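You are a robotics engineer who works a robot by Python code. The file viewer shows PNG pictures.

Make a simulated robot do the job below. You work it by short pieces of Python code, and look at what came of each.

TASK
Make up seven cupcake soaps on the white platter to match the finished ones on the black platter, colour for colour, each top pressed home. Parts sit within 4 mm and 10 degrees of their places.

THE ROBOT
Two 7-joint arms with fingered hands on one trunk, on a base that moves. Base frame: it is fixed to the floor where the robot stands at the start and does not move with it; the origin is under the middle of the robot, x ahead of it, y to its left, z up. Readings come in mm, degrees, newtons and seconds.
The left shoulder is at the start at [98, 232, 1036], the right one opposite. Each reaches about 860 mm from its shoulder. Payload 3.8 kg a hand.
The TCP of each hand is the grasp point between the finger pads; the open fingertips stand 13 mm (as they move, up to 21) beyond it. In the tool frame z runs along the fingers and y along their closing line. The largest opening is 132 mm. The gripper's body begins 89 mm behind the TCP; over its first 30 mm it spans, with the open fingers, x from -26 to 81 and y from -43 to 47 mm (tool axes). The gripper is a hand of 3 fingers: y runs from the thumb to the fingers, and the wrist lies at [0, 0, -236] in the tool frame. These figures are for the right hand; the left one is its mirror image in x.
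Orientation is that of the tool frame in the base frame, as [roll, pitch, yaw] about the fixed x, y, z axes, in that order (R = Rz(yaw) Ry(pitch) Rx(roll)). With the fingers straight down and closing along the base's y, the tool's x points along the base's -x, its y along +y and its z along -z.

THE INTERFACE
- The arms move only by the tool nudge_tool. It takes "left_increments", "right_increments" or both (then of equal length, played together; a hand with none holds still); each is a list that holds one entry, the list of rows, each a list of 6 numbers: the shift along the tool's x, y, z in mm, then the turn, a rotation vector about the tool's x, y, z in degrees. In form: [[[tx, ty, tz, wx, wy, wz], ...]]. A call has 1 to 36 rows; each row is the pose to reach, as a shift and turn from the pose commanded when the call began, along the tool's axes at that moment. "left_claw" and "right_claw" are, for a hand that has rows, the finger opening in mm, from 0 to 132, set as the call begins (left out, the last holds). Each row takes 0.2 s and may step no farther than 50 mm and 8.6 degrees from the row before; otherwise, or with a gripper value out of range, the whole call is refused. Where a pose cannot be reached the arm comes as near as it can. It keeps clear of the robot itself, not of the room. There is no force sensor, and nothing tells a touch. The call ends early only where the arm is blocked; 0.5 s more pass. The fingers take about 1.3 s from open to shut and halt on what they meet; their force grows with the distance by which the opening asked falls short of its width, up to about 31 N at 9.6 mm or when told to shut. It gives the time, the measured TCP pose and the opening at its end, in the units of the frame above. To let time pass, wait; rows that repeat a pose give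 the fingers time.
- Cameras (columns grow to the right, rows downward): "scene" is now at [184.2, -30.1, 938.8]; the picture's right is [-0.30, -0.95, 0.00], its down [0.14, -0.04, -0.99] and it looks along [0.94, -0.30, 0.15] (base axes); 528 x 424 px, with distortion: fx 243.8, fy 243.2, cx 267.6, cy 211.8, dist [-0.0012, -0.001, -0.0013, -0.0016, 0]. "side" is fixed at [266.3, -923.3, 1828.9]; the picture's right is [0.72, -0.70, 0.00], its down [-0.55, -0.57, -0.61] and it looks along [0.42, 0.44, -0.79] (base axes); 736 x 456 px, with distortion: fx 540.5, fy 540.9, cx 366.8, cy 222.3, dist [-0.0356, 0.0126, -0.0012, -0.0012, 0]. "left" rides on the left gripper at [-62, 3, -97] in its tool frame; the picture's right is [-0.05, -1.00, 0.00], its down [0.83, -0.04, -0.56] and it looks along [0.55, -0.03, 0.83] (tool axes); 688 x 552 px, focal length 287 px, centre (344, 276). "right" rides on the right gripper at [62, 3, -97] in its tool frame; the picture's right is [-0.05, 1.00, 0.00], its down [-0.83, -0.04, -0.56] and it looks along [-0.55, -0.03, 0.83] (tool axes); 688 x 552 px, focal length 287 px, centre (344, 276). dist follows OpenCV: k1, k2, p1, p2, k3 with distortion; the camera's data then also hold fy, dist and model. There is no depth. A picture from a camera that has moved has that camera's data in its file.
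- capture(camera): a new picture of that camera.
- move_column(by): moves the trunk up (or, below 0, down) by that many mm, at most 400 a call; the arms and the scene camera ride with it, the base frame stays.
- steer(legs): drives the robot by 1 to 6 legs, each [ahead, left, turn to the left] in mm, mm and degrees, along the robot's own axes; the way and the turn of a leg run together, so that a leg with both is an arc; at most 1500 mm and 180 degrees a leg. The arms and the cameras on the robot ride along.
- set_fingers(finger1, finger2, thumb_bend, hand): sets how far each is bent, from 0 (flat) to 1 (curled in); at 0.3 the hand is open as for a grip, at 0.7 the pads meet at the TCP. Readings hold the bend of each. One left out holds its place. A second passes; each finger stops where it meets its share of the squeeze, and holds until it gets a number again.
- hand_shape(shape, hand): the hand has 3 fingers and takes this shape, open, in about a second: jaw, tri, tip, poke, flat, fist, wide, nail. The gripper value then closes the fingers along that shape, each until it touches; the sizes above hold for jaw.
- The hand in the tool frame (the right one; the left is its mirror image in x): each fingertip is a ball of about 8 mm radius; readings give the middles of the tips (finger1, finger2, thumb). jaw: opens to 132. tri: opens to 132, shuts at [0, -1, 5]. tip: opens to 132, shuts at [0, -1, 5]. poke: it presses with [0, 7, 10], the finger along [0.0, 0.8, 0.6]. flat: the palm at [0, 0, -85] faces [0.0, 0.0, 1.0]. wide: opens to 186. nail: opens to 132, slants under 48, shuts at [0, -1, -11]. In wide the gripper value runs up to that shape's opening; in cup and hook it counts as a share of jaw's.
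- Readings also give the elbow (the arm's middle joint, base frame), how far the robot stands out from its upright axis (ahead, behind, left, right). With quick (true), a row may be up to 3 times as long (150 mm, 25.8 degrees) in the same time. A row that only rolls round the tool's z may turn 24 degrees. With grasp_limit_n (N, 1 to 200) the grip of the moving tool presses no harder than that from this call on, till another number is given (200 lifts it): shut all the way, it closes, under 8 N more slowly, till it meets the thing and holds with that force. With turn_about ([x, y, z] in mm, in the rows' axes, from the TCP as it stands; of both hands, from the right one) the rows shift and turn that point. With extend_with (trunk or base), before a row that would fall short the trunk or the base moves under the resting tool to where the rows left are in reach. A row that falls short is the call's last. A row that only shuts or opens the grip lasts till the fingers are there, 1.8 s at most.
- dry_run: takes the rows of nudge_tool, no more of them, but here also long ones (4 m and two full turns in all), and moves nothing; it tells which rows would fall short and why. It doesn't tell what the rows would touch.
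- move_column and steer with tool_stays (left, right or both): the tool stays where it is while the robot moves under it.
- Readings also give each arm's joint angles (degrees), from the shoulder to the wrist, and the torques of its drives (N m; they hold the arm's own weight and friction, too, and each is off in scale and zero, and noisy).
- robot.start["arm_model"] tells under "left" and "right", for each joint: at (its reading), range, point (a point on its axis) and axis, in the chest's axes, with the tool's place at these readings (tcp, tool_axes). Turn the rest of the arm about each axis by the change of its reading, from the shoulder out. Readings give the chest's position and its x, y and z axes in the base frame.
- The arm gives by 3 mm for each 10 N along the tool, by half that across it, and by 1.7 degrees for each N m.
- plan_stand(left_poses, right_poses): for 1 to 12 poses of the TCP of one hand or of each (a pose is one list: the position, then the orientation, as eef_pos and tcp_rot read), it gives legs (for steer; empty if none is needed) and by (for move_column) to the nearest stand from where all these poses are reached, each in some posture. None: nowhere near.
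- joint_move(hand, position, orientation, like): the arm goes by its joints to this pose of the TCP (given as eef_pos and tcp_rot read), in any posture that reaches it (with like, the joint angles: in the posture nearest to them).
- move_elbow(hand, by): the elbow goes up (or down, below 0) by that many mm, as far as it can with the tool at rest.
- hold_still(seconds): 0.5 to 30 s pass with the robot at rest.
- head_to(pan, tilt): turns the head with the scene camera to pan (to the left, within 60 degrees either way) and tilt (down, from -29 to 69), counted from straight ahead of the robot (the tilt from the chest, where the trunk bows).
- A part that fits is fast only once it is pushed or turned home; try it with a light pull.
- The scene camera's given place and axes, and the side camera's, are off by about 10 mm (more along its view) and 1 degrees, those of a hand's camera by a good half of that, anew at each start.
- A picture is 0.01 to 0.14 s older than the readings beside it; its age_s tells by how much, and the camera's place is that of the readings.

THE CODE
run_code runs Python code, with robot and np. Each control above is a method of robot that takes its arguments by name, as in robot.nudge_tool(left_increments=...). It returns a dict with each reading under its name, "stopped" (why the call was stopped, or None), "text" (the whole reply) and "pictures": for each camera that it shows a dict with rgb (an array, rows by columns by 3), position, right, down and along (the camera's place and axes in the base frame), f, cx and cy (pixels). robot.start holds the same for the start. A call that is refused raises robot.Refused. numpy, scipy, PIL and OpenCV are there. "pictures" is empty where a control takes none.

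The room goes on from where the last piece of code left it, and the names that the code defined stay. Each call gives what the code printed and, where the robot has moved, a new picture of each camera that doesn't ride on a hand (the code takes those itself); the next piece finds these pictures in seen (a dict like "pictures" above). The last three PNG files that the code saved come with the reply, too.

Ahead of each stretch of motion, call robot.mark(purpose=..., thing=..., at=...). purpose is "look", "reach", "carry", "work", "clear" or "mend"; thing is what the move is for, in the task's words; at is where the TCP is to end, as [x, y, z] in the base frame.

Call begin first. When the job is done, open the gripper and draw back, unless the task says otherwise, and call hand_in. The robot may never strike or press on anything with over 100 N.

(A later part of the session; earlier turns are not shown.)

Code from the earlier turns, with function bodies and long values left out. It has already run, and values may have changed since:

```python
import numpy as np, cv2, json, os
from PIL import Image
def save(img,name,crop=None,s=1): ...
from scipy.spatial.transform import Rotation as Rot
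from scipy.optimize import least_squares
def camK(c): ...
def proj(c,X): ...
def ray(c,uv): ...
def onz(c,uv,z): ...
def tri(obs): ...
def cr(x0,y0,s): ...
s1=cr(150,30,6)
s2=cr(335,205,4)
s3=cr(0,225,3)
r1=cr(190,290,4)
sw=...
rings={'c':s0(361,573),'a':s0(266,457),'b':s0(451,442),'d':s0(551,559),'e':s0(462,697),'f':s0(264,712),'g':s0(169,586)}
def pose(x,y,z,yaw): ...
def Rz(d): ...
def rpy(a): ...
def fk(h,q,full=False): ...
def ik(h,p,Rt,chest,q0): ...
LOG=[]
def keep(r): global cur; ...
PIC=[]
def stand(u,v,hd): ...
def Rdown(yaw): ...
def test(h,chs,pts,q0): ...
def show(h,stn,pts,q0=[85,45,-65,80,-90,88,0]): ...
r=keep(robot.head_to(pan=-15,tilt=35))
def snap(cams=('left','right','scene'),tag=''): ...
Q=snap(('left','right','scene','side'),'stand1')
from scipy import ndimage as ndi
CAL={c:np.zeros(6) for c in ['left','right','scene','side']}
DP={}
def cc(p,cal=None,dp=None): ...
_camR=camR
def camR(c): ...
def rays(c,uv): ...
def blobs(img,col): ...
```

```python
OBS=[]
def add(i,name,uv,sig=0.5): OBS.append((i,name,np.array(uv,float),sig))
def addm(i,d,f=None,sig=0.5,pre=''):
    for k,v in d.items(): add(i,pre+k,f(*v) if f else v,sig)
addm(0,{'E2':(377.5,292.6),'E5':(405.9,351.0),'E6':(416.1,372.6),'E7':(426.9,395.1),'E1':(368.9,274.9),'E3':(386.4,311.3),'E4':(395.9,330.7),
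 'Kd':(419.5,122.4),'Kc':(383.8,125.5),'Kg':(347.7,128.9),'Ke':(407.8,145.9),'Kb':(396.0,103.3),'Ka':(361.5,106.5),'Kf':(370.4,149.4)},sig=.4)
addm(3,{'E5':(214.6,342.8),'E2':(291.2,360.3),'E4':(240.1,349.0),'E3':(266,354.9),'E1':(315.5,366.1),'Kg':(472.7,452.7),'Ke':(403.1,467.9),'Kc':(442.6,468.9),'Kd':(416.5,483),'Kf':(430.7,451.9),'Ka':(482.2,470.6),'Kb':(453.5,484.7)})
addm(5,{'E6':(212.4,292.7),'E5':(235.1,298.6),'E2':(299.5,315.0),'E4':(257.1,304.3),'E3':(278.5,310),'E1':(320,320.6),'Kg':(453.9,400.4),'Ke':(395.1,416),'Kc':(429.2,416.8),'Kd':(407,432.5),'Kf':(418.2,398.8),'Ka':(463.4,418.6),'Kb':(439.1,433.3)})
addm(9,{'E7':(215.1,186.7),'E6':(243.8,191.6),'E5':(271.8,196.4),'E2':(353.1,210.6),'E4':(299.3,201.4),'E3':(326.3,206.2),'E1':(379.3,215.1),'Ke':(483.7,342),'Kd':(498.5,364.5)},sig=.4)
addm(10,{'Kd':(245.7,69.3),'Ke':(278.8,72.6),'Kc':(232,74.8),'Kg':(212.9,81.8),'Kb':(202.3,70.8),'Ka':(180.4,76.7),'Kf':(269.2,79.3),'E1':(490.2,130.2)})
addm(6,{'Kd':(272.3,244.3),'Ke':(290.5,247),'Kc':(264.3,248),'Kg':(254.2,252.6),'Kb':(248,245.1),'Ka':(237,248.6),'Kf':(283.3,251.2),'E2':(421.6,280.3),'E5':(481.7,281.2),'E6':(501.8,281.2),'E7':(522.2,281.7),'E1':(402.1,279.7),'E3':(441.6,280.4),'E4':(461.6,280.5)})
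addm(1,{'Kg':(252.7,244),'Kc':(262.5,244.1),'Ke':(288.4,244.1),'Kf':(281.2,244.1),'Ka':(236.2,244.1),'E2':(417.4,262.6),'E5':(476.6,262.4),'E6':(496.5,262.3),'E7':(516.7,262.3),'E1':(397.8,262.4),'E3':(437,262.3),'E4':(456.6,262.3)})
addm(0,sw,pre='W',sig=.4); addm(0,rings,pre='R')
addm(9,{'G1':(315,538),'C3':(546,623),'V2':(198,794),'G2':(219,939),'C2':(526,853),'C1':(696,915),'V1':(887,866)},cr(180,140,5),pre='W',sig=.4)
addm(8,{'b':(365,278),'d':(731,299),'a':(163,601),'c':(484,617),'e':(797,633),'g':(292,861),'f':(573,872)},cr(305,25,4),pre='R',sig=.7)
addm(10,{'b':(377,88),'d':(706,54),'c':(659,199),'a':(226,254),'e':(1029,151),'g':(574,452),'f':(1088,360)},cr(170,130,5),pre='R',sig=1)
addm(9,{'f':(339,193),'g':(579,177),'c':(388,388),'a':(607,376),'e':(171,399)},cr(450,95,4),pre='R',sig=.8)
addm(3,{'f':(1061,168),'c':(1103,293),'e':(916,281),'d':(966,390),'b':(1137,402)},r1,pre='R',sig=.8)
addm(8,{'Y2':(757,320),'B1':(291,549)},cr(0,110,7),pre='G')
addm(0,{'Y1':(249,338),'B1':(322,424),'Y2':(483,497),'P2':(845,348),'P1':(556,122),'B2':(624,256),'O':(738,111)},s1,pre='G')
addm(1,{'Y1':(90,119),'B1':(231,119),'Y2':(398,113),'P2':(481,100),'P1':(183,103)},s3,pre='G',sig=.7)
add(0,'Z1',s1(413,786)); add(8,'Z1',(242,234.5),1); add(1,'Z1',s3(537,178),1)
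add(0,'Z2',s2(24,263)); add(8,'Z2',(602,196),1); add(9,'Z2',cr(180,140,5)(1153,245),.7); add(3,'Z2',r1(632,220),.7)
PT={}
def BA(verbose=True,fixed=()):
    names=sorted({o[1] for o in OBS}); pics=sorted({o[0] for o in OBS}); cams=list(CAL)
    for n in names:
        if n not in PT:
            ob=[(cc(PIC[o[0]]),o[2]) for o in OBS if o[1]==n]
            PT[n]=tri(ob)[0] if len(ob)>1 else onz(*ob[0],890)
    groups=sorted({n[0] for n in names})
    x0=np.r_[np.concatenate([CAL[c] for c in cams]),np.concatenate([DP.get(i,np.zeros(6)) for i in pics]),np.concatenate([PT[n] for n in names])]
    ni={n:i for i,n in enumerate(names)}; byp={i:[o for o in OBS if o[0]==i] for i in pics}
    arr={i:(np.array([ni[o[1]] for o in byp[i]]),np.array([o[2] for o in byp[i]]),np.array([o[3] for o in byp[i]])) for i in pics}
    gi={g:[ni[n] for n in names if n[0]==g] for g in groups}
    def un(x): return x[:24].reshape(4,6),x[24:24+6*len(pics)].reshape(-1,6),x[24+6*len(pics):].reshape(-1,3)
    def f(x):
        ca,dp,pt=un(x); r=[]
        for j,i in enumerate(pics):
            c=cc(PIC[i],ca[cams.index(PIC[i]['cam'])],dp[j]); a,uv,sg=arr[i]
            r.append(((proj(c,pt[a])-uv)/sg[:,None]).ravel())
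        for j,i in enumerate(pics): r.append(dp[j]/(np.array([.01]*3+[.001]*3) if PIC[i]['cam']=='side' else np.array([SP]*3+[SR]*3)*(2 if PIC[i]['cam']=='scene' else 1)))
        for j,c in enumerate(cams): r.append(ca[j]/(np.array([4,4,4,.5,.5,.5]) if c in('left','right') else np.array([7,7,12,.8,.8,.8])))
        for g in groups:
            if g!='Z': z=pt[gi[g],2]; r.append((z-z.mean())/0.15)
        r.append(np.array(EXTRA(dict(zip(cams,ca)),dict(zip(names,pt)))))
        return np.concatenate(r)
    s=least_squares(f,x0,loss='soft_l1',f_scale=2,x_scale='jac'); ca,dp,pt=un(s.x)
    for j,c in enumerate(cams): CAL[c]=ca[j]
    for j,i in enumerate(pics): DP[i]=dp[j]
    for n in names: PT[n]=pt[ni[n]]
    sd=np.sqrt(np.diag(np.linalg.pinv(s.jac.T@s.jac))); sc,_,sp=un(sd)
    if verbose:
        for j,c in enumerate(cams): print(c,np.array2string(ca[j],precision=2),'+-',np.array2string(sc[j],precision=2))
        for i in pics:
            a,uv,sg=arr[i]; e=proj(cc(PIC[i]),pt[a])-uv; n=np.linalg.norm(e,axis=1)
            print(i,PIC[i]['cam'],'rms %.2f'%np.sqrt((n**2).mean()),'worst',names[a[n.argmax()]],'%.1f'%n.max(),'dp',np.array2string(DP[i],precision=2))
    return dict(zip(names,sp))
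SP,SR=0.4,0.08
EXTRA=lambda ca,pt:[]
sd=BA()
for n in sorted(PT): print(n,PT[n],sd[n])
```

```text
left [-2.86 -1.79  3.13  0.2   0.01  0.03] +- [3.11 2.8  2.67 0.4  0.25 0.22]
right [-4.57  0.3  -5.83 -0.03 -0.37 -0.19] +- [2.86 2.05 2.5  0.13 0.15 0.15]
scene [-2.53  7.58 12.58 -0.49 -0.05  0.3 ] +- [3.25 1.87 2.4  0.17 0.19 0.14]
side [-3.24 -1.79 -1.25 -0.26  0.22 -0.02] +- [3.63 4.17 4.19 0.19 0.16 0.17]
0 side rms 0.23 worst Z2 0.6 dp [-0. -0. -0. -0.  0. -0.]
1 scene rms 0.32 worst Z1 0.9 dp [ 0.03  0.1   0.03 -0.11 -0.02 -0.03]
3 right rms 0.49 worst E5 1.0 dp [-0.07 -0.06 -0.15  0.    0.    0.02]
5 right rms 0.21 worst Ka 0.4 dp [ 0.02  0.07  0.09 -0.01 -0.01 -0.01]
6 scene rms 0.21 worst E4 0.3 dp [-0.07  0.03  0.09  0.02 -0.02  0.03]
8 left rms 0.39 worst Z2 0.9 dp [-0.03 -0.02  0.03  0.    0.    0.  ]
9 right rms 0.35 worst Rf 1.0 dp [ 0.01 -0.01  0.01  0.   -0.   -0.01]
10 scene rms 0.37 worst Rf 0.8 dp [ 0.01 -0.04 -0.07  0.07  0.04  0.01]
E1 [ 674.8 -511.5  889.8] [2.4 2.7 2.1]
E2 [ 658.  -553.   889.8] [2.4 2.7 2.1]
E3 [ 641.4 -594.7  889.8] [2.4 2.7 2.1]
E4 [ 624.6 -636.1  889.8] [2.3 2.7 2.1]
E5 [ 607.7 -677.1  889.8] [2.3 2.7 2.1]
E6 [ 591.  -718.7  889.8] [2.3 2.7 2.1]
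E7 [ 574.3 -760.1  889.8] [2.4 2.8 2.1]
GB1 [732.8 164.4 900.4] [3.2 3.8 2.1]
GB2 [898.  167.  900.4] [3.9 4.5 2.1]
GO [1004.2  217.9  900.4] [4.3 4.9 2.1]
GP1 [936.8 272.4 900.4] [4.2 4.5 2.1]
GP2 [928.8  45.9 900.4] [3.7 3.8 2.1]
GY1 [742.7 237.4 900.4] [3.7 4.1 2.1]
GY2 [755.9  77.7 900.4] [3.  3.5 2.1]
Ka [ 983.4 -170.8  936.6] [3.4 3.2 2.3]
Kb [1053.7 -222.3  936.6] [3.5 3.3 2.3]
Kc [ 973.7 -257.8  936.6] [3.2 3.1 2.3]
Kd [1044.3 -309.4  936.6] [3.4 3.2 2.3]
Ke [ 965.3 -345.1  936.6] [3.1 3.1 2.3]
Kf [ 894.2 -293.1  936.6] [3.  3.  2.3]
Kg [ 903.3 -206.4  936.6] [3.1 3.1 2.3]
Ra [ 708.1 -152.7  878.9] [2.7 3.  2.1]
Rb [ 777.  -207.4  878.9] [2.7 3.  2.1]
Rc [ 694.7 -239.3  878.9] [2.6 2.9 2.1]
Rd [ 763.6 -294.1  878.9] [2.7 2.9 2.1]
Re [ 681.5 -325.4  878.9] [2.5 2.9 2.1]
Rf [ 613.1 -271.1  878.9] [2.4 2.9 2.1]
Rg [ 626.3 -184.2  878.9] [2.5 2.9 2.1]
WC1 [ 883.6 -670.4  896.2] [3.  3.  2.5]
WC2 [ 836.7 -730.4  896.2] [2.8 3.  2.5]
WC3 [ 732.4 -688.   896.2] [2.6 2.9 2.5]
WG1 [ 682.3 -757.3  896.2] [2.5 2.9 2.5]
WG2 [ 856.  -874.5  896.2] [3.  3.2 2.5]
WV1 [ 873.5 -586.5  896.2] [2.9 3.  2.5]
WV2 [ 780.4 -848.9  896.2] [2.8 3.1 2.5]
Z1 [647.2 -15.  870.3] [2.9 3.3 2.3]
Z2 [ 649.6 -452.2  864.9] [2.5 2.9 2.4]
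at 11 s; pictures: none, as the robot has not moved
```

```python
def tcp(st,h): return np.array(st[h+'_eef_pos'],float), rpy(st[h+'_tcp_rot'])
def sphere_outline(c,X,r,n=48):
    d=X-c['position']; L=np.linalg.norm(d); d=d/L; a=np.cross(d,[0.3,0.5,0.8]); a/=np.linalg.norm(a); b=np.cross(d,a)
    t=np.linspace(0,2*np.pi,n,endpoint=False); rr=r*np.sqrt(1-(r/L)**2)
    return proj(c,X-d*r*r/L+rr*(np.outer(np.cos(t),a)+np.outer(np.sin(t),b)))
def circ(X,r,n=60,R=np.eye(3)):
    t=np.linspace(0,2*np.pi,n,endpoint=False); return np.array(X)+(np.c_[r*np.cos(t),r*np.sin(t),0*t])@R.T
def view(p,crop,s,curves=(),name=None,gamma=1.0,dots=()):
    x0,y0,x1,y1=[int(round(v)) for v in crop]; img=p['rgb']
    M=np.array([[s,0,(-x0+.5)*s-.5],[0,s,(-y0+.5)*s-.5]],float)
    im=cv2.warpAffine(img,M,(int((x1-x0)*s),int((y1-y0)*s)),flags=cv2.INTER_CUBIC)
    if gamma!=1: im=(255*(im/255.)**gamma).astype(np.uint8)
    cols=[(255,0,0),(0,0,255),(0,255,0),(255,0,255),(0,255,255),(255,128,0)]
    for j,cu in enumerate(curves):
        q=np.atleast_2d(cu)@M[:,:2].T+M[:,2]
        for u,v in q:
            if abs(u)<1e4 and abs(v)<1e4: cv2.circle(im,(int(round(u*16)),int(round(v*16))),18,cols[j%6],-1,cv2.LINE_AA,4)
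    if name: Image.fromarray(im).save(name)
    return im
def tipcurves(p,h=None):
    h=h or p['cam']; t,R=tcp(p['st'],h); c=cc(p)
    return [sphere_outline(c,t+R@np.array(x),8) for x in p['st'][h+'_fingertips']]
for i,n in ((8,'a.png'),(9,'b.png')):
    p=PIC[i]; cu=tipcurves(p)
    ims=[view(p,(*(q.mean(0)-40),*(q.mean(0)+40)),5,cu,gamma=.6)[:395,:395] for q in cu]
    Image.fromarray(np.hstack(ims)).save(n)
```

```text
at 11 s; pictures: a.png, b.png
```

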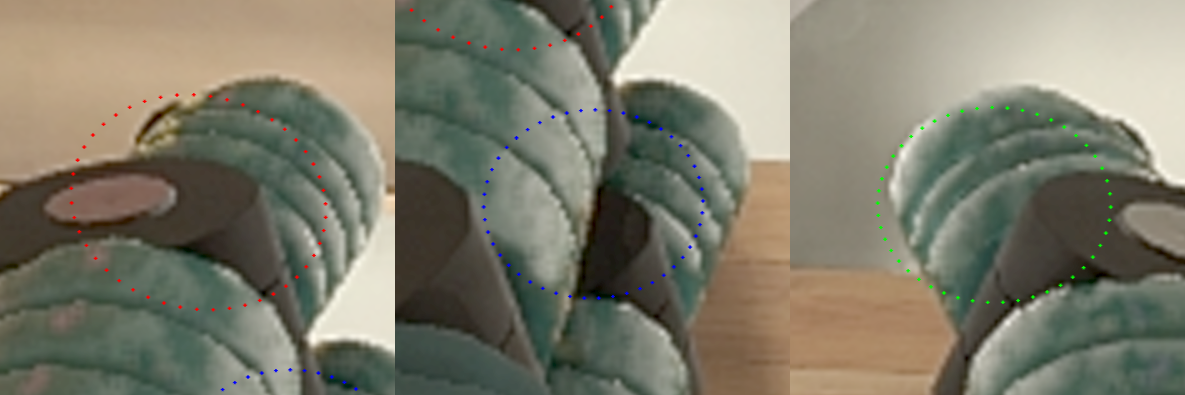

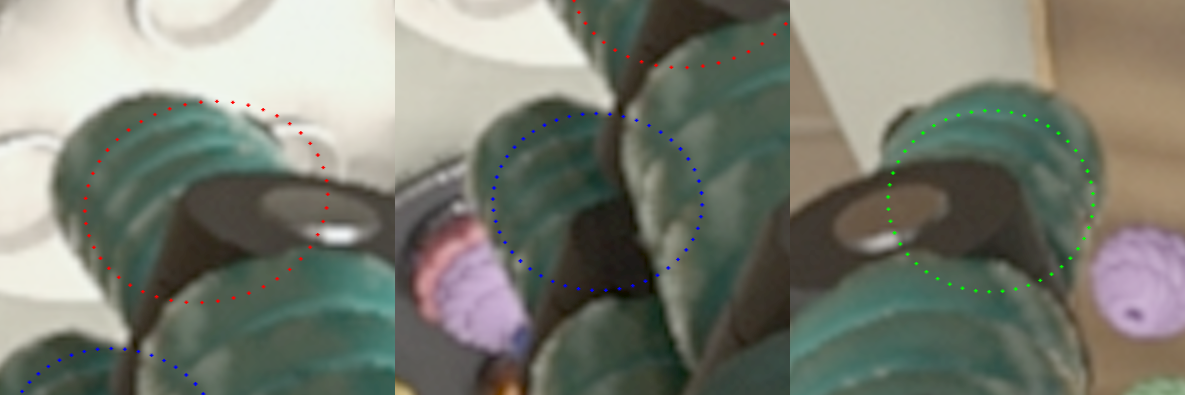

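```python
def sample(img,pts):
    pts=np.asarray(pts,float)
    return np.stack([ndi.map_coordinates(img[...,k].astype(float),[pts[...,1],pts[...,0]],order=1,mode='nearest') for k in range(img.shape[2])],-1) if img.ndim==3 else ndi.map_coordinates(img.astype(float),[pts[...,1],pts[...,0]],order=1,mode='nearest')
def edge_refine(img,pts,nrm,w=2.0,pol=None):
    t=np.arange(-w-1,w+1.01,.25); pr=sample(img,pts[:,None,:]+t[None,:,None]*nrm[:,None,:])
    if pr.ndim==2: pr=pr[...,None]
    g=ndi.gaussian_filter1d(pr,2.4,axis=1,order=1,mode='nearest')*4
    m=np.linalg.norm(g,axis=2) if pol is None else pol*g.sum(2)
    m[:,:4]=0; m[:,-4:]=0; k=m.argmax(1); k=np.clip(k,1,len(t)-2); i=np.arange(len(k))
    a,b,c=m[i,k-1],m[i,k],m[i,k+1]; d=np.clip(0.5*(a-c)/(a-2*b+c-1e-9),-.5,.5)
    ok=(k>4)&(k<len(t)-5)
    return pts+(t[k]+d*.25)[:,None]*nrm, b*ok
TIPOBS=[]
def addtip(i,j,pts,x0y0=None,s=5):
    p=PIC[i]; q=tipcurves(p)[j].mean(0)
    x0,y0=(int(round(q[0]-40)),int(round(q[1]-40))) if x0y0 is None else x0y0
    pts=np.array([cr(x0,y0,s)(*v) for v in pts])
    tt=np.linspace(0,len(pts)-1,14); from scipy.interpolate import CubicSpline
    cs=CubicSpline(np.arange(len(pts)),pts); pp=cs(tt); d=cs(tt,1); n=np.c_[d[:,1],-d[:,0]]; n/=np.linalg.norm(n,axis=1)[:,None]
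    e,s_=edge_refine(p['rgb'],pp,n,1.5); TIPOBS.append((i,j,e[s_>8]))
addtip(8,0,[(240,80),(275,77),(310,87),(345,110),(372,145),(386,185)])
addtip(8,1,[(245,82),(275,80),(305,90),(335,115),(353,155),(350,195)])
addtip(8,2,[(98,190),(105,150),(130,118),(170,95),(220,86),(260,90)])
addtip(9,0,[(55,200),(56,160),(80,122),(115,100),(160,92),(195,97)])
addtip(9,1,[(72,195),(76,155),(100,122),(130,104),(165,97),(185,100)])
addtip(9,2,[(165,90),(205,80),(245,88),(280,112),(305,148),(313,185)])
def tipdist(cal,i,j,e):
    p=PIC[i]; h=p['cam']; t,R=tcp(p['st'],h); c=cc(p,cal,np.zeros(6)); X=t+R@np.array(p['st'][h+'_fingertips'][j])
    return np.linalg.norm(np.cross(rays(c,e),X-c['position']),axis=1)
for h in ('left','right'):
    def f(x):
        r=[(tipdist(x[:6],i,j,e)-x[6])/0.5/np.sqrt(len(e)/3) for i,j,e in TIPOBS if PIC[i]['cam']==h]
        return np.r_[np.concatenate(r),x[:3]/5,(x[3:6]-CAL[h][3:])/0.2,(x[6]-8)/1]
    s=least_squares(f,np.r_[CAL[h],8]); print(h,np.array2string(s.x,precision=2),np.array2string(np.sqrt(np.diag(np.linalg.inv(s.jac.T@s.jac))),precision=2))
    for i,j,e in TIPOBS:
        if PIC[i]['cam']==h: print('  ',tipdist(s.x[:6],i,j,e))
    p=PIC[8 if h=='left' else 9]; t,R=tcp(p['st'],h); print('cam in tool',R.T@(p['position']-t),R.T@(cc(p,s.x[:6])['position']-t))
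```

```text
left [-5.67  0.46  0.21  0.18 -0.03 -0.07  7.81] [0.63 0.79 1.02 0.2  0.2  0.14 0.59]
   [7.4 7.4 7.6 7.7 7.8 7.8 7.6 7.5 7.5 7.4 7.6 8.2 8.3 8.2]
   [8.2 8.3 8.3 8.2 8.2 8.1 8.1 8.1 8.  7.9 7.7 7.3 7.4 7.6]
   [8.2 7.9 7.8 7.7 7.6 7.5 7.5 7.5 7.3 7.9 8.  8. ]
cam in tool [-62.5   2.  -98.1] [-61.7   7.7 -98.1]
right [-3.86  2.21 -9.09 -0.04 -0.36 -0.45  8.27] [0.66 0.82 1.07 0.2  0.2  0.14 0.6 ]
   [8.2 8.4 8.5 8.5 8.6 8.5 8.4 8.4 8.4 8.2 8.1 7.8 7.6 7.6]
   [8.3 7.7 8.  8.2 8.3 8.2 8.1 8.2 8.2 8.3 8.  7.8 7.7]
   [8.6 8.6 8.7 8.6 8.7 8.6 8.6 8.5 8.4 8.3 8.3 8.3]
cam in tool [ 63.5   1.7 -96.6] [  66.9   -2.  -105.4]
at 11 s; pictures: none, as the robot has not moved
```

```python
for p in PIC:
    if p['cam'] in('left','right'):
        t,R=tcp(p['st'],p['cam']); print(p['id'],p['cam'],np.array2string(R.T@(p['position']-t),precision=2),np.array2string(R.T@p['along'],precision=4),np.array2string(R.T@p['right'],precision=4))
def EXTRA(ca,pt):
    return np.concatenate([(tipdist(ca[PIC[i]['cam']],i,j,e)-8.05)/0.5/np.sqrt(len(e)/3) for i,j,e in TIPOBS])
sd=BA()
for n in ['E1','E7','GY2','GO','Rc','Kc','WC3']: print(n,PT[n],sd[n])
r=robot.capture(camera='left'); print(r['text']); print(r['pictures']['left']['position'],PIC[8]['position'])
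```

```text
2 left [-61.53   2.37 -97.2 ] [ 0.5515 -0.0303  0.8335] [-0.0514 -0.9987 -0.0021]
3 right [ 61.5   3.6 -97.5] [-0.5536 -0.0297  0.8323] [-0.0529  0.9986  0.0004]
4 left [-63.44   3.63 -97.3 ] [ 0.5523 -0.0308  0.8331] [-0.0522 -0.9987 -0.0025]
5 right [ 62.     2.78 -96.4 ] [-0.5539 -0.0289  0.8321] [-0.0522  0.9986 -0.0001]
8 left [-62.52   2.03 -98.09] [ 0.5554 -0.0283  0.8312] [-0.0508 -0.9987 -0.0001]
9 right [ 63.51   1.7  -96.61] [-0.5539 -0.0299  0.8321] [-0.0515  0.9987  0.0017]
left [-6.02  0.12  0.54  0.15  0.12 -0.12] +- [0.7  0.7  0.54 0.3  0.22 0.15]
right [-4.18  2.4  -9.35 -0.04 -0.25 -0.39] +- [0.49 0.35 0.58 0.11 0.12 0.11]
scene [-3.89  6.18  9.97 -0.38 -0.21  0.22] +- [1.45 1.15 1.23 0.16 0.16 0.13]
side [-2.51 -5.15 -5.5  -0.26  0.14 -0.22] +- [2.88 3.64 2.71 0.18 0.15 0.13]
0 side rms 0.23 worst Z2 0.6 dp [-0. -0. -0. -0.  0. -0.]
1 scene rms 0.33 worst Z1 0.9 dp [ 0.1  -0.03  0.18 -0.08 -0.03  0.02]
3 right rms 0.47 worst E5 1.1 dp [-0.12 -0.18 -0.16  0.03 -0.01  0.03]
5 right rms 0.19 worst Ka 0.3 dp [-0.03  0.02  0.05  0.01 -0.02  0.  ]
6 scene rms 0.21 worst Kg 0.3 dp [-0.05 -0.04  0.13  0.04 -0.02  0.03]
8 left rms 0.43 worst Z2 1.1 dp [ 0.03 -0.02 -0.01  0.01  0.01  0.  ]
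9 right rms 0.35 worst Z2 1.0 dp [ 0.17  0.09  0.12 -0.03  0.03  0.01]
10 scene rms 0.39 worst Rf 0.8 dp [-0.1   0.14 -0.27  0.02  0.04 -0.04]
E1 [ 675.8 -510.   892.6] [1.1 0.9 1. ]
E7 [ 575.8 -759.7  892.6] [1.2 1.2 1. ]
GY2 [755.   81.5 902.4] [1.4 1.5 1.3]
GO [1003.7  223.3  902.4] [2.8 3.2 1.3]
Rc [ 694.6 -236.9  881.5] [1.2 0.9 0.9]
Kc [ 974.4 -254.5  939.5] [1.8 1.3 1.2]
WC3 [ 734.1 -686.8  899.3] [1.4 1.2 1.5]
taken
[ 788.5 -162.4 1204.6] [ 788.5 -162.4 1204.6]
at 11 s; pictures: none, as the robot has not moved
```

```python
# nominal mount (right hand; left mirrored), averaged
def mounts():
    ps=[];Rs=[]
    for p in PIC:
        if p['cam'] in('left','right') and '_raw' not in p: p['_raw']=(p['position'].copy(),_camR(p))
        if p['cam'] in('left','right'):
            t,R=tcp(p['st'],p['cam']); a=R.T@(p['_raw'][0]-t); B=p['_raw'][1]@R
            if p['cam']=='left': M=np.diag([-1,1,1.]); a=M@a; B=M@B@M
            ps.append(a); Rs.append(B)
    a=np.mean(ps,0); B=Rot.from_matrix(Rs).mean().as_matrix(); M=np.diag([-1,1,1.])
    return {'right':(a,B),'left':(M@a,M@B@M)}
MT=mounts(); print(MT['right'][0],np.array2string(MT['right'][1],precision=4))
def fuse(p):
    h=p['cam']
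    if h not in MT: return
    if '_raw' not in p: p['_raw']=(p['position'].copy(),_camR(p))
    a,B=MT[h]; t,R=tcp(p['st'],h); R2=p['_raw'][1].T@B
    Rm=Rot.from_matrix([R,R2]).mean().as_matrix(); tm=(t+p['_raw'][0]-Rm@a)/2
    p['tool']=(tm,Rm); p['position']=tm+Rm@a; p['_R']=B@Rm.T
for p in PIC: fuse(p)
def toolcam(p,cal=None):
    a,B=MT[p['cam']]; q=dict(p); q['position']=a; q['_R']=B; return cc(q,cal,np.zeros(6))
def tipdist(cal,i,j,e):
    p=PIC[i]; c=toolcam(p,cal); X=np.array(p['st'][p['cam']+'_fingertips'][j])
    return np.linalg.norm(np.cross(rays(c,e),X-c['position']),axis=1)
def tipcurves(p):
    c=toolcam(p); return [sphere_outline(c,np.array(x),8) for x in p['st'][p['cam']+'_fingertips']]
_snap=snap
def snap(cams=('left',),tag=''):
    o=_snap(cams,tag)
    for p in o.values(): fuse(p)
    return o
sd=BA()
CMD={'left':PIC[8]['tool'],'right':PIC[9]['tool']}
from scipy.interpolate import CubicSpline
from scipy.spatial.transform import Slerp
def path(p0,way,rad=35):
    """polyline with rounded corners"""
    W=[np.array(p0,float)]+[np.array(w,float) for w in way]; out=[W[0]]
    for i in range(1,len(W)-1):
        a,b,c=W[i-1],W[i],W[i+1]; la,lc=np.linalg.norm(b-a),np.linalg.norm(c-b)
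        if la<1e-6 or lc<1e-6: continue
        ra=min(rad,la*(0.7 if i==1 else .5)); rc=min(rad*2,lc*(0.7 if i==len(W)-2 else .5))
        if i==len(W)-2 and i>1: ra=min(rad*2,la*.5); rc=min(rad,lc*.7)
        A=b+(a-b)/la*ra; Cc=b+(c-b)/lc*rc
        for t in np.linspace(0,1,12): out.append((1-t)**2*A+2*t*(1-t)*b+t*t*Cc)
    out.append(W[-1]); return np.array(out)
def plan(h,way,R1=None,v=44,v0=14,v1=8,acc=14,rad=35,rot=(0.1,0.85),pre=0):
    p0,R0_=CMD[h]; R1=R0_ if R1 is None else R1
    pl=path(p0,way,rad); s=np.r_[0,np.cumsum(np.linalg.norm(np.diff(pl,axis=0),axis=1))]; L=s[-1]
    ang=np.degrees(np.linalg.norm(Rot.from_matrix(R0_.T@R1).as_rotvec()))
    for n in range(1,37):
        k=np.arange(n); st=np.minimum(v,np.minimum(v0+acc*k,v1+acc*k[::-1]))
        if st.sum()<L: continue
        fr=np.cumsum(st)/st.sum()
        w=np.clip((fr-rot[0])/(rot[1]-rot[0]),0,1)
        if np.diff(np.r_[0,w]).max()*ang<=8.3: break
    else: raise ValueError('too long')
    pts=np.stack([np.interp(fr*L,s,pl[:,k]) for k in range(3)],1); rv=Rot.from_matrix(R0_.T@R1).as_rotvec(degrees=True)
    rows=[[0.]*6]*pre+[[*map(float,R0_.T@(q-p0)),*map(float,rv*wi)] for q,wi in zip(pts,w)]
    return rows,(np.array(way[-1],float),R1)
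def go(h,way,R1=None,claw=None,limit=None,dry=False,**kw):
    rows,end=plan(h,way,R1,**kw); a={h+'_increments':[rows]}
    if dry: return robot.dry_run(**a)
    if claw is not None: a[h+'_claw']=float(claw)
    if limit is not None: a['grasp_limit_n']=limit
    r=keep(robot.nudge_tool(**a))
    CMD[h]=tcp(r,h) if r['stopped'] else end
    t,R=tcp(r,h)
    print(h,len(rows),'rows t',r['time_s'],'pos',t,'err',t-end[0],'rot err',np.array2string(Rot.from_matrix(R@end[1].T).as_rotvec(degrees=True),precision=2),'open',r[h+'_opening'])
    return r
def grip(h,claw,limit=None):
    a={h+'_increments':[[[0.]*6]],h+'_claw':float(claw)}
    if limit is not None: a['grasp_limit_n']=limit
    r=keep(robot.nudge_tool(**a)); print('grip t',r['time_s'],'open',r[h+'_opening'],'tips',r[h+'_fingertips'],'err',tcp(r,h)[0]-CMD[h][0]); return r
YL=201.5
tg=np.r_[PT['GY2'][:2],975]
print(go('left',[[760,-20,1060],tg],Rdown(YL),dry=True)['text'])
```

```text
[ 62.4   2.7 -97.2] [[-0.0518  0.9987  0.0011]
 [-0.8313 -0.0425 -0.5542]
 [-0.5535 -0.0297  0.8324]]
left [-5.61  0.51 -0.12  0.01  0.13 -0.12] +- [0.7  0.7  0.54 0.3  0.21 0.15]
right [-5.42  1.19 -9.49 -0.1  -0.2  -0.44] +- [0.49 0.34 0.58 0.11 0.12 0.11]
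scene [-2.91  6.57  8.89 -0.37 -0.27  0.22] +- [1.45 1.16 1.23 0.16 0.16 0.13]
side [-2.37 -3.62 -6.52 -0.22  0.13 -0.29] +- [2.88 3.6  2.7  0.18 0.15 0.13]
0 side rms 0.23 worst Z2 0.6 dp [-0. -0. -0. -0.  0. -0.]
1 scene rms 0.34 worst Z1 1.0 dp [ 0.11 -0.08  0.08 -0.06 -0.02  0.03]
3 right rms 0.49 worst E5 1.0 dp [-0.04 -0.06 -0.11  0.01  0.01  0.04]
5 right rms 0.20 worst Ka 0.3 dp [ 0.01  0.01  0.08  0.01 -0.01  0.01]
6 scene rms 0.21 worst Kg 0.3 dp [-0.03 -0.07  0.06  0.06 -0.02  0.03]
8 left rms 0.42 worst Z2 1.0 dp [ 0.01 -0.02  0.04  0.01  0.01  0.  ]
9 right rms 0.35 worst Rf 1.0 dp [ 0.03  0.07  0.03 -0.03 -0.   -0.01]
10 scene rms 0.39 worst Rf 0.8 dp [-0.11  0.23 -0.11 -0.01  0.03 -0.05]
every row is in reach
left fingertips at the last pose, as now bent (base frame): [[739.0, 155.0, 970.0], [716.0, 146.0, 970.0], [782.0, 12.0, 971.0]]
at 11 s; pictures: scene, side
```

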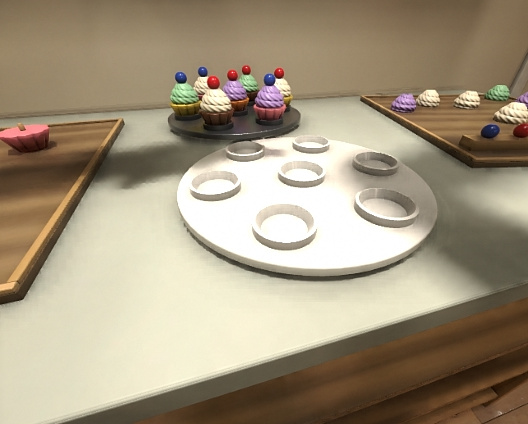

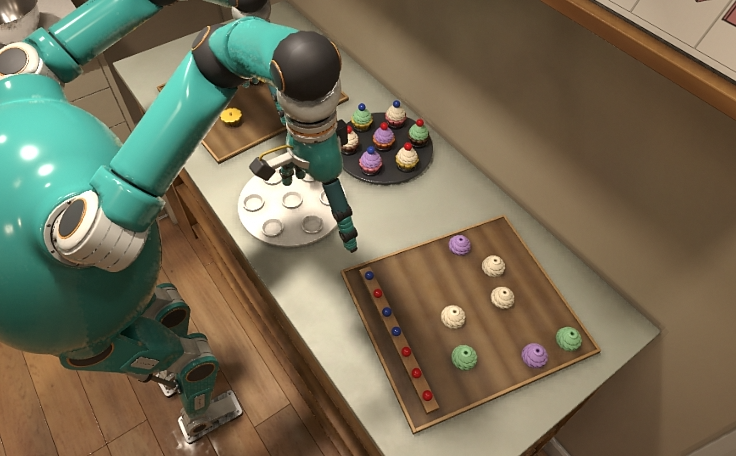

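```python
robot.mark(purpose='reach',thing='yellow base',at=[float(tg[0]),float(tg[1]),903.])
r=go('left',[[752,40,1050],tg],Rdown(YL),claw=72)
print(r['text'])
Q=snap(('left',),'hoverY2'); save(Q['left']['rgb'],'a.png',s=1.5)
```

```text
left 10 rows t 13.3 pos [754.8  81.9 974.3] err [ 0.5  0.3 -0.7] rot err [ 0.07 -0.19 -0.2 ] open 71.5
time_s: 13.3
left_eef_pos: [754.8, 81.9, 974.3]
left_tcp_rot: [-180.0, 0.2, -158.7]
left_opening: 71.5
left_shape: jaw
left_bend: [0.49, 0.49, 0.48]
left_fingertips: [[-12.3, 43.3, 6.0], [11.3, 42.6, 5.7], [-0.2, -45.5, 3.4]]
left_joint angles: [101.9, 74.5, -74.1, 116.8, -79.5, 87.2, 5.3]
left_joint torques: [13.24, 3.97, 6.26, -0.43, -0.13, -0.04, 0.01]
left_elbow: [644.2, 357.6, 1221.8]
right_eef_pos: [550.5, -536.9, 1244.8]
right_tcp_rot: [179.8, 0.1, 171.1]
right_opening: 131.8
right_shape: jaw
right_bend: [0.3, 0.3, 0.3]
right_fingertips: [[11.8, 74.0, 4.2], [-12.3, 74.5, 5.7], [-0.1, -74.8, 3.6]]
right_joint angles: [138.2, 14.4, 76.8, 96.4, 54.3, 115.6, -5.9]
right_joint torques: [11.43, 0.66, -4.67, -2.44, -0.09, 0.01, -0.02]
right_elbow: [592.4, -278.1, 1339.2]
left joints allow a turn about the tool's z of: [170.0, -170.0]
trunk travel left (down, up): [-445.0, 36.0]
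robot x, y, heading: [299.2, -53.9, -9.0]
stands out: [508.0, 280.0, 534.0, 520.0]
chest position: [311.0, -61.3, 1148.0]
chest axes: [[0.9464, -0.1489, -0.2868], [0.1554, 0.9879, 0.0001], [0.2833, -0.0446, 0.958]]
head pan, tilt: [-14.9, 35.0]
at 13 s; pictures: scene, side, a.png
```

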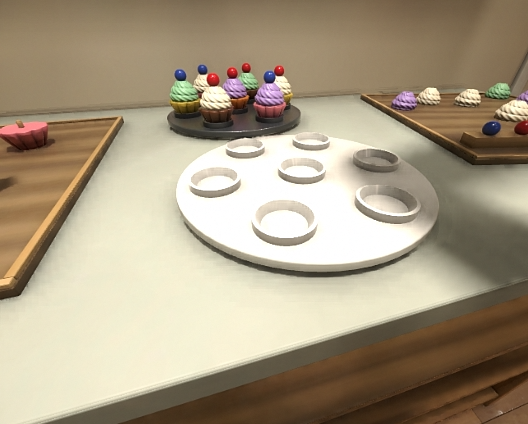

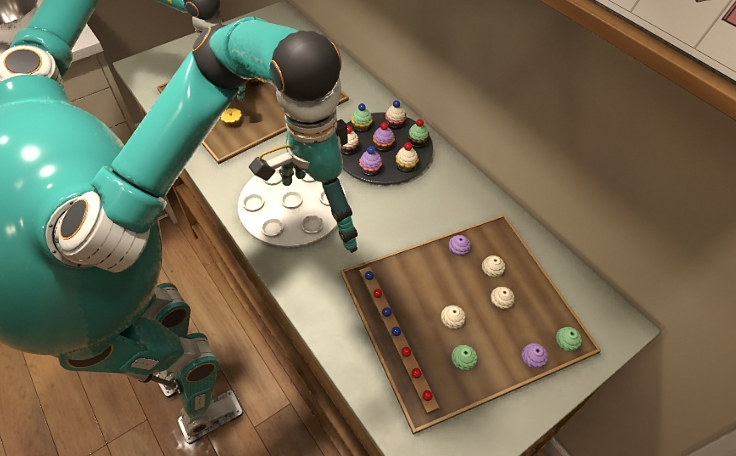

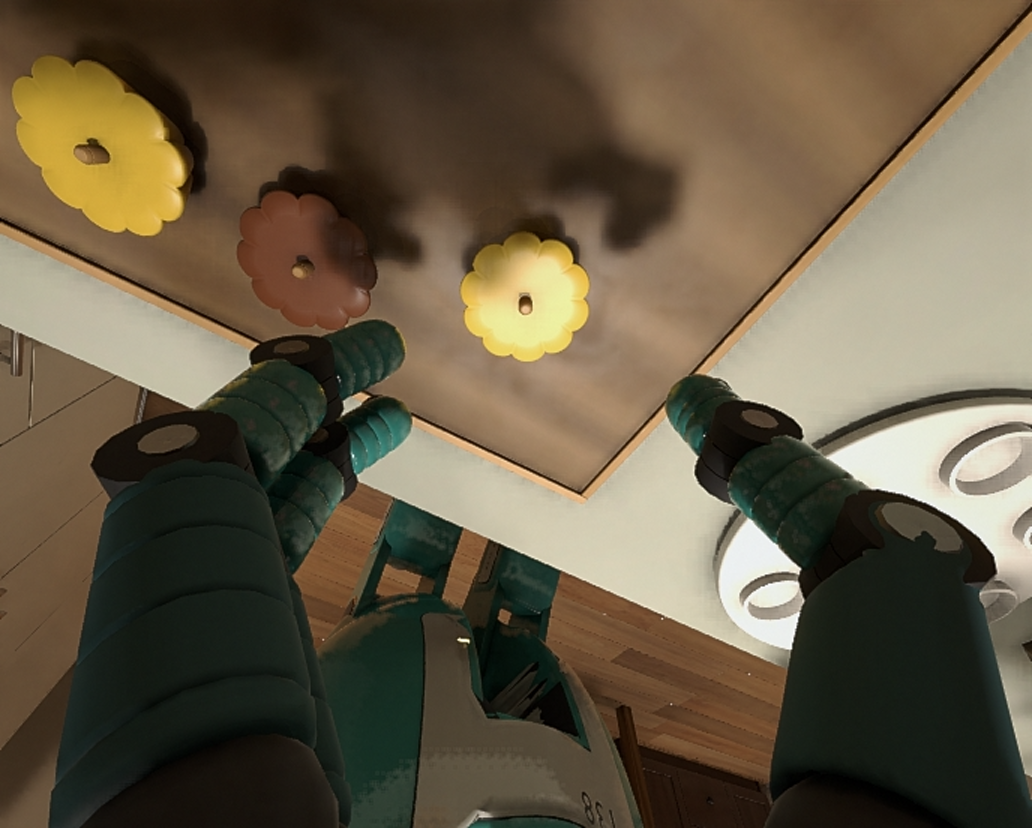

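```python
p=PIC[12]; c=toolcam(p)
for nm,uv,x in [('f1 dip',(291,347),-21),('f1 pip',(167,438),-23),('th dip',(767,417),-9.5),('th pip',(918,525),-11)]:
    d=ray(c,cr(0,0,1.5)(*uv)); print(nm,c['position']+d*(x-c['position'][0])/d[0])
def cone_curves(p,X,specs): 
    c=cc(p); return [proj(c,circ([X[0],X[1],z],r)) for r,z in specs]
ims=[]
for n in ['GY2','GB1','GY1']:
    q=proj(cc(p),PT[n])[0]; ims.append(view(p,(q[0]-65,q[1]-70,q[0]+85,q[1]+60),3.4,cone_curves(p,PT[n],[(25,895),(3,902.4),(3,895)]),gamma=.7)[:440,:505])
Image.fromarray(np.hstack(ims)).save('a.png')
p=PIC[1]; cu=[]
for n in ['GY2','GB1','GY1']: cu+=cone_curves(p,PT[n],[(25,895),(17,872)])
view(p,(0,255,160,295),9,cu,'b.png',gamma=.7)
p=PIC[12]; view(p,(205,195,305,325),7,tipcurves(p),'c.png',gamma=.6)
```

```text
f1 dip [-21.   53.1 -14.6]
f1 pip [-23.   54.9 -49.1]
th dip [ -9.5 -52.6 -15.4]
th pip [-11.  -60.8 -48.7]
at 13 s; pictures: a.png, b.png, c.png
```

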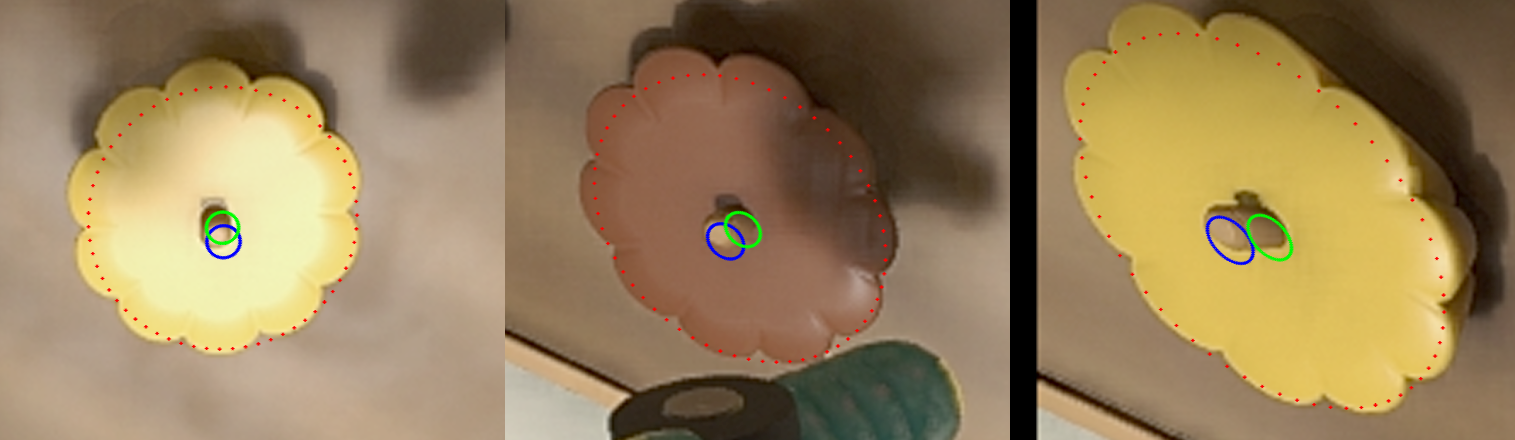

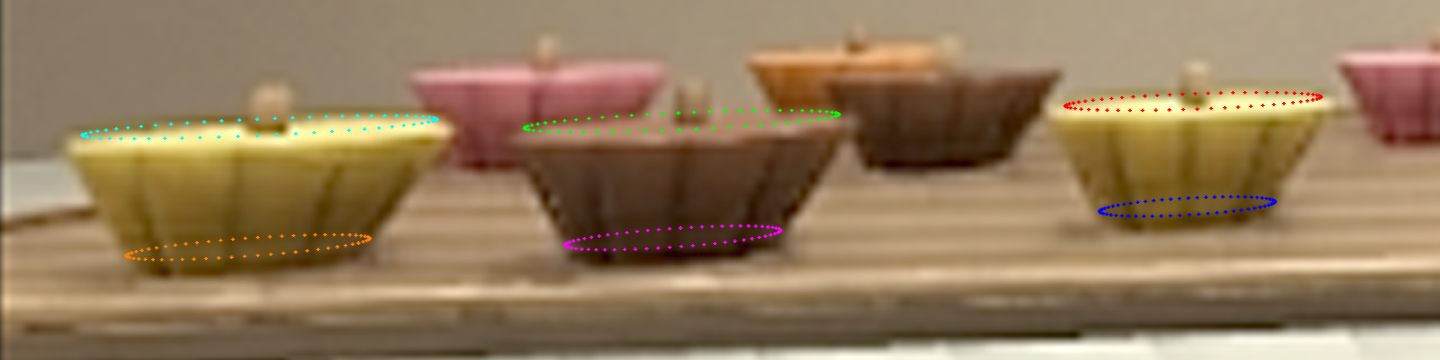

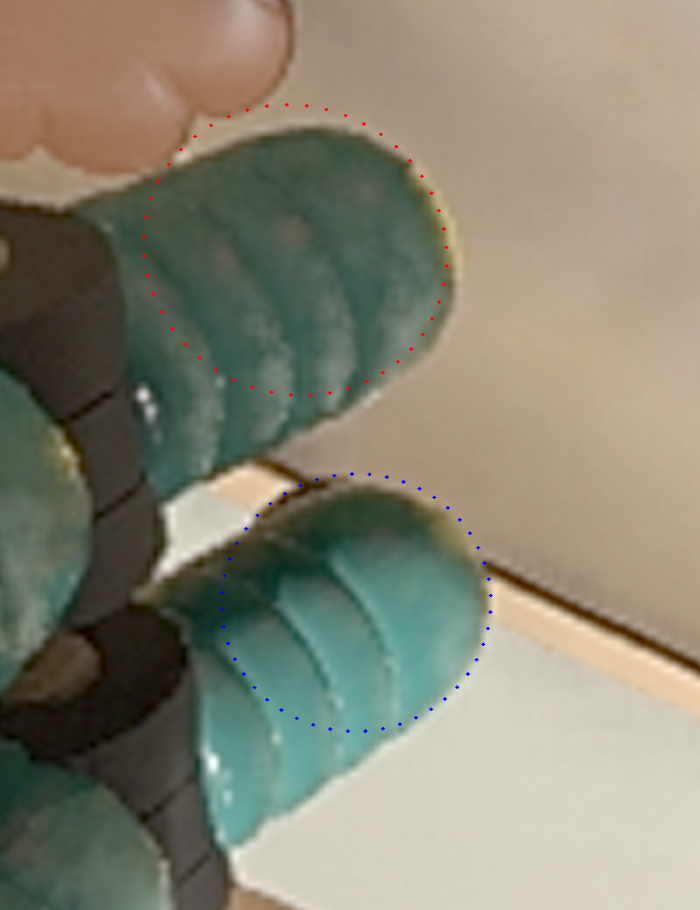

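```python
def lobe(th,phi,r0,a): return r0+a*np.abs(np.cos(5*(th-phi)))**0.8
LB=[24.8,2.4]
def fit_base(c,X,R=np.eye(3),free=False,mask=None,span=5):
    """c camera; X guess of top-face centre; R columns: face axes. returns centre,phi,rms,n"""
    X=np.array(X,float); th=np.linspace(0,2*np.pi,120,endpoint=False); U=np.c_[np.cos(th),np.sin(th),0*th]@R.T
    img=np.sqrt(c['rgb'].astype(float)/255)*255
    rr=np.arange(19,34.01,.2); pts=X+rr[None,:,None]*U[:,None,:]
    uv=proj(c,pts.reshape(-1,3)).reshape(len(th),len(rr),2); pr=sample(img,uv)
    sc=np.linalg.norm(uv[:,-1]-uv[:,0],axis=1).mean()/len(rr)
    g=np.linalg.norm(ndi.gaussian_filter1d(pr,max(1.5,.6/sc),axis=1,order=1),axis=2)
    good=np.ones(len(th),bool) if mask is None else mask(th)
    good&=(uv[:,-1,0]>0)&(uv[:,-1,0]<img.shape[1]-1)&(uv[:,-1,1]>0)&(uv[:,-1,1]<img.shape[0]-1)
    gn=g/(g.max(1,keepdims=True)+0.5); best=(-1,)
    for dx in np.arange(-span,span+.01,.5):
        for dy in np.arange(-span,span+.01,.5):
            b=dx*np.cos(th)+dy*np.sin(th); t2=th+(dx*np.sin(th)-dy*np.cos(th))/26
            for phi in np.radians(np.arange(0,36,3)):
                k=np.clip(((lobe(t2,phi,*LB)+b-19)/.2).round().astype(int),0,len(rr)-1); s=gn[np.arange(len(th)),k][good].sum()
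                if s>best[0]: best=(s,dx,dy,phi,k)
    _,dx,dy,phi,k=best; w=np.exp(-.5*((np.arange(len(rr))[None]-k[:,None])/5.)**2); kk=(g*w).argmax(1)
    kk=np.array([max(0,a-3)+g[i,max(0,a-3):a+4].argmax() for i,a in enumerate(kk)])
    good&=g[np.arange(len(th)),kk]>0.25*np.median(g[np.arange(len(th)),kk][good])
    e=(rr[kk][:,None]*np.c_[np.cos(th),np.sin(th)])[good]
    def f(x):
        d=e-x[:2]; return np.linalg.norm(d,axis=1)-lobe(np.arctan2(d[:,1],d[:,0]),x[2],x[3],x[4] if free else LB[1])
    s=least_squares(f,[dx,dy,phi,*LB],loss='cauchy',f_scale=.3)
    return dict(X=X+R@np.r_[s.x[:2],0],phi=np.degrees(s.x[2])%36,r0=s.x[3],a=s.x[4],mad=np.median(np.abs(s.fun)),n=int((np.abs(s.fun)<.6).sum()),uv=proj(c,X+np.c_[e,0*e[:,0]]@R.T))
ims=[]
for i,n in [(12,'Y2'),(12,'B1'),(12,'Y1'),(8,'Y2'),(8,'B1')]:
    c=cc(PIC[i]); f=fit_base(c,np.r_[PT['G'+n][:2],893],free=True); f=fit_base(c,f['X'],free=True,span=1)
    print(i,n,{k:np.round(v,2).tolist() for k,v in f.items() if k!='uv'})
    q=proj(c,f['X'])[0]; add(i,'T'+n,q,.3); ims.append(view(PIC[i],(q[0]-70,q[1]-70,q[0]+70,q[1]+70),2.2,[f['uv'],q])[:300,:300])
Image.fromarray(np.hstack(ims)).save('a.png')
view(PIC[12],(455,250,688,440),5,[proj(cc(PIC[12]),circ(PT['R'+k],21)) for k in 'agfc'],'b.png')
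view(PIC[12],(360,310,420,350),12,[proj(cc(PIC[12]),PT['Z1'])],'c.png')
```

```text
12 Y2 {'X': [754.5, 83.2, 893.0], 'phi': 28.29, 'r0': 24.74, 'a': 3.19, 'mad': 0.12, 'n': 119}
12 B1 {'X': [731.57, 169.98, 893.0], 'phi': 35.88, 'r0': 25.0, 'a': 2.88, 'mad': 0.14, 'n': 108}
12 Y1 {'X': [741.07, 243.35, 893.0], 'phi': 34.37, 'r0': 24.62, 'a': 3.24, 'mad': 0.18, 'n': 99}
8 Y2 {'X': [753.65, 81.94, 893.0], 'phi': 28.19, 'r0': 24.83, 'a': 3.06, 'mad': 0.18, 'n': 114}
8 B1 {'X': [730.42, 168.91, 893.0], 'phi': 35.49, 'r0': 24.78, 'a': 2.86, 'mad': 0.23, 'n': 91}
at 13 s; pictures: a.png, b.png, c.png
```

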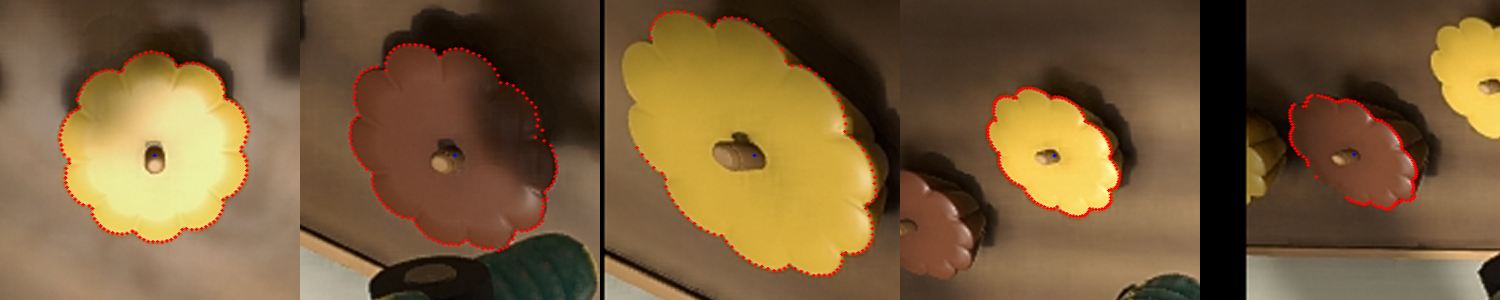

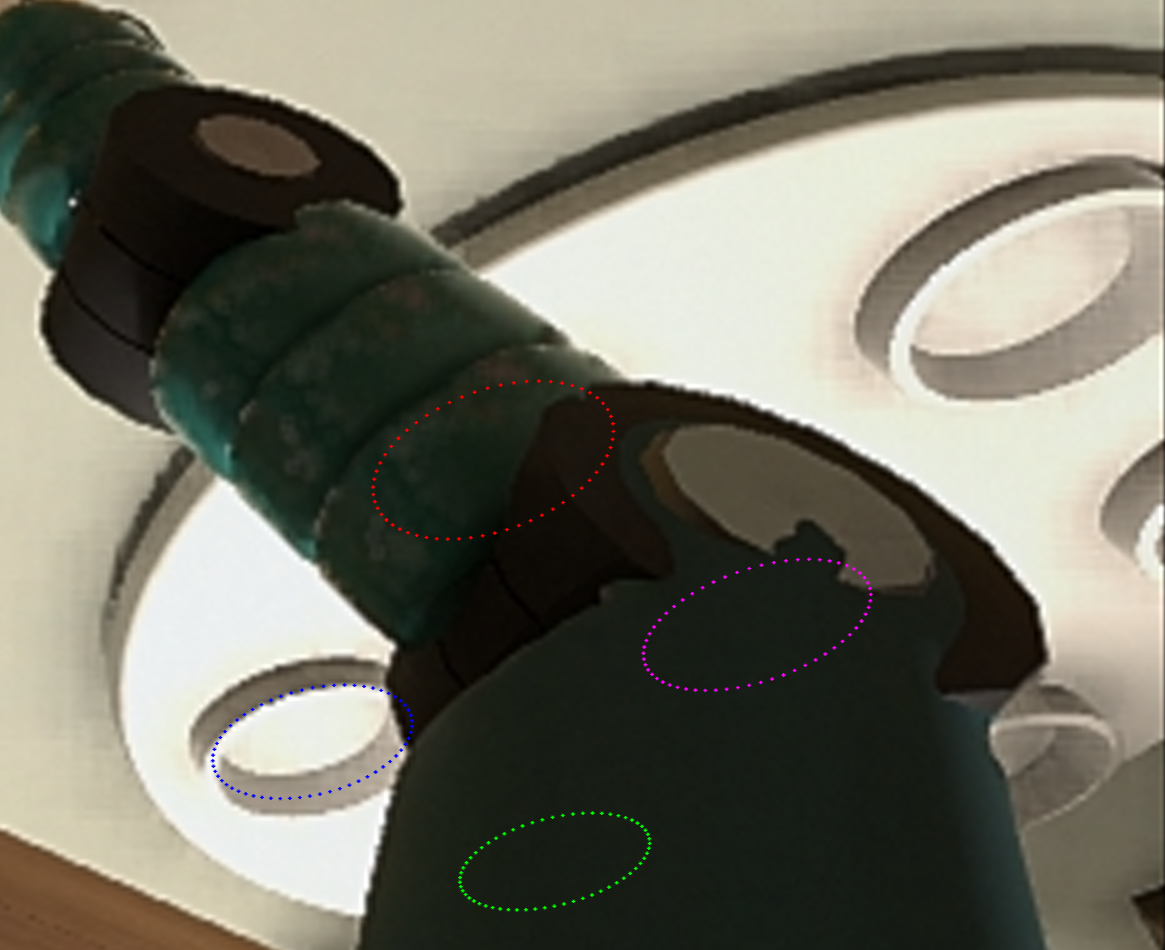

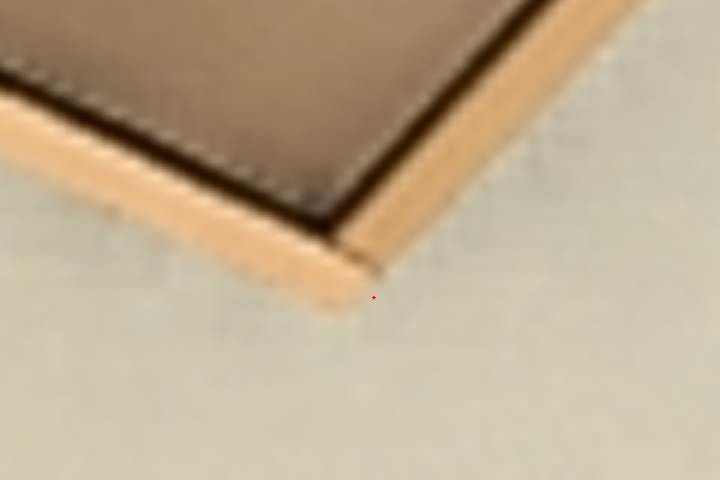

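```python
from scipy.optimize import minimize
LB=[24.8,3.05]
RD=np.array([21,17.5,23,6.5])
def ring_score(c,gray,X,D,mask=None,ret=False):
    d=X[:2]-c['position'][:2]; az=np.arctan2(d[1],d[0]); tot=0; cur_=[]
    for r,dz,a0,w,sg in [(D[0],0,0,85,1),(D[1],-D[3],0,75,-1),(D[2],0,180,65,-1),(D[2],-D[3],180,65,1)]:
        t=az+np.radians(a0+np.linspace(-w,w,30)); U=np.c_[np.cos(t),np.sin(t),0*t]
        uv=proj(c,X+[0,0,dz]+r*U); tg_=proj(c,X+[0,0,dz]+r*U+.3*np.c_[-U[:,1],U[:,0],0*t])-uv; n=np.c_[tg_[:,1],-tg_[:,0]]; n/=np.linalg.norm(n,axis=1)[:,None]
        n*=np.sign(((proj(c,X+[0,0,dz]+(r+.3)*U)-uv)*n).sum(1))[:,None]
        a=sample(gray,uv+.6*n); b=sample(gray,uv-.6*n); v=sg*(a-b)/(a+b+20)
        ok=(uv[:,0]>1)&(uv[:,0]<gray.shape[1]-2)&(uv[:,1]>1)&(uv[:,1]<gray.shape[0]-2)
        if mask is not None: ok&=sample(mask,uv)<.01
        tot+=(np.tanh(v/.15)*ok).sum(); cur_.append(uv[ok])
    return np.vstack(cur_) if ret else tot
def ringprep(p):
    f=p['rgb'].astype(float); gray=ndi.gaussian_filter(f.mean(2),.5)
    m=(f.max(2)<45)|(f.max(2)-f.min(2)>0.38*f.max(2)); return gray,ndi.binary_dilation(m,iterations=3).astype(float)
def fit_ring(p,X,span=3,D=None):
    c=cc(p); gray,mask=ringprep(p); D=RD if D is None else D
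    g=np.arange(-span,span+.01,1.); sc=[(ring_score(c,gray,X+[a,b,0],D,mask),a,b) for a in g for b in g]; _,a,b=max(sc)
    s=minimize(lambda x:-ring_score(c,gray,X+[*x,0],D,mask),[a,b],method='Nelder-Mead',options=dict(xatol=.02,fatol=.01,initial_simplex=np.array([[a,b],[a+.5,b],[a,b+.5]])))
    Y=X+[*s.x,0]; return Y,-s.fun,ring_score(c,gray,Y,D,mask,True)
for i,k in [(10,'g'),(10,'f'),(10,'a'),(8,'d'),(8,'e'),(12,'b')]:
    p=PIC[i]; c=cc(p); gray,mask=ringprep(p); Y,s_,_=fit_ring(p,PT['R'+k])
    x0=np.r_[0,0,RD]; s=minimize(lambda x:-ring_score(c,gray,Y+[*x[:2],0],x[2:],mask),x0,method='Nelder-Mead',options=dict(initial_simplex=np.vstack([x0,x0+np.eye(6)*.6])))
    print(i,k,Y-PT['R'+k],round(s_),np.array2string(s.x,precision=2),round(-s.fun))
```

```text
10 g [-1.4  1.1  0. ] 55 [ 1.46 -0.8  22.03 17.7  24.38  6.83] 72
10 f [-0.8  2.1  0. ] 66 [ 1.41 -1.81 21.99 17.4  24.63  7.05] 81
10 a [-2.1  0.6  0. ] 63 [ 1.61 -0.24 22.07 17.53 24.31  6.76] 73
8 d [-1.3  2.   0. ] 48 [ 0.14 -1.9  21.78 17.75 24.64  7.  ] 84
8 e [-0.2  0.6  0. ] 57 [-0.93 -1.24 21.8  17.96 24.55  7.18] 96
12 b [-0.7 -1.   0. ] 54 [ 0.44 -2.5  23.04 18.29 24.74  7.2 ] 84
at 13 s; pictures: none, as the robot has not moved
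```

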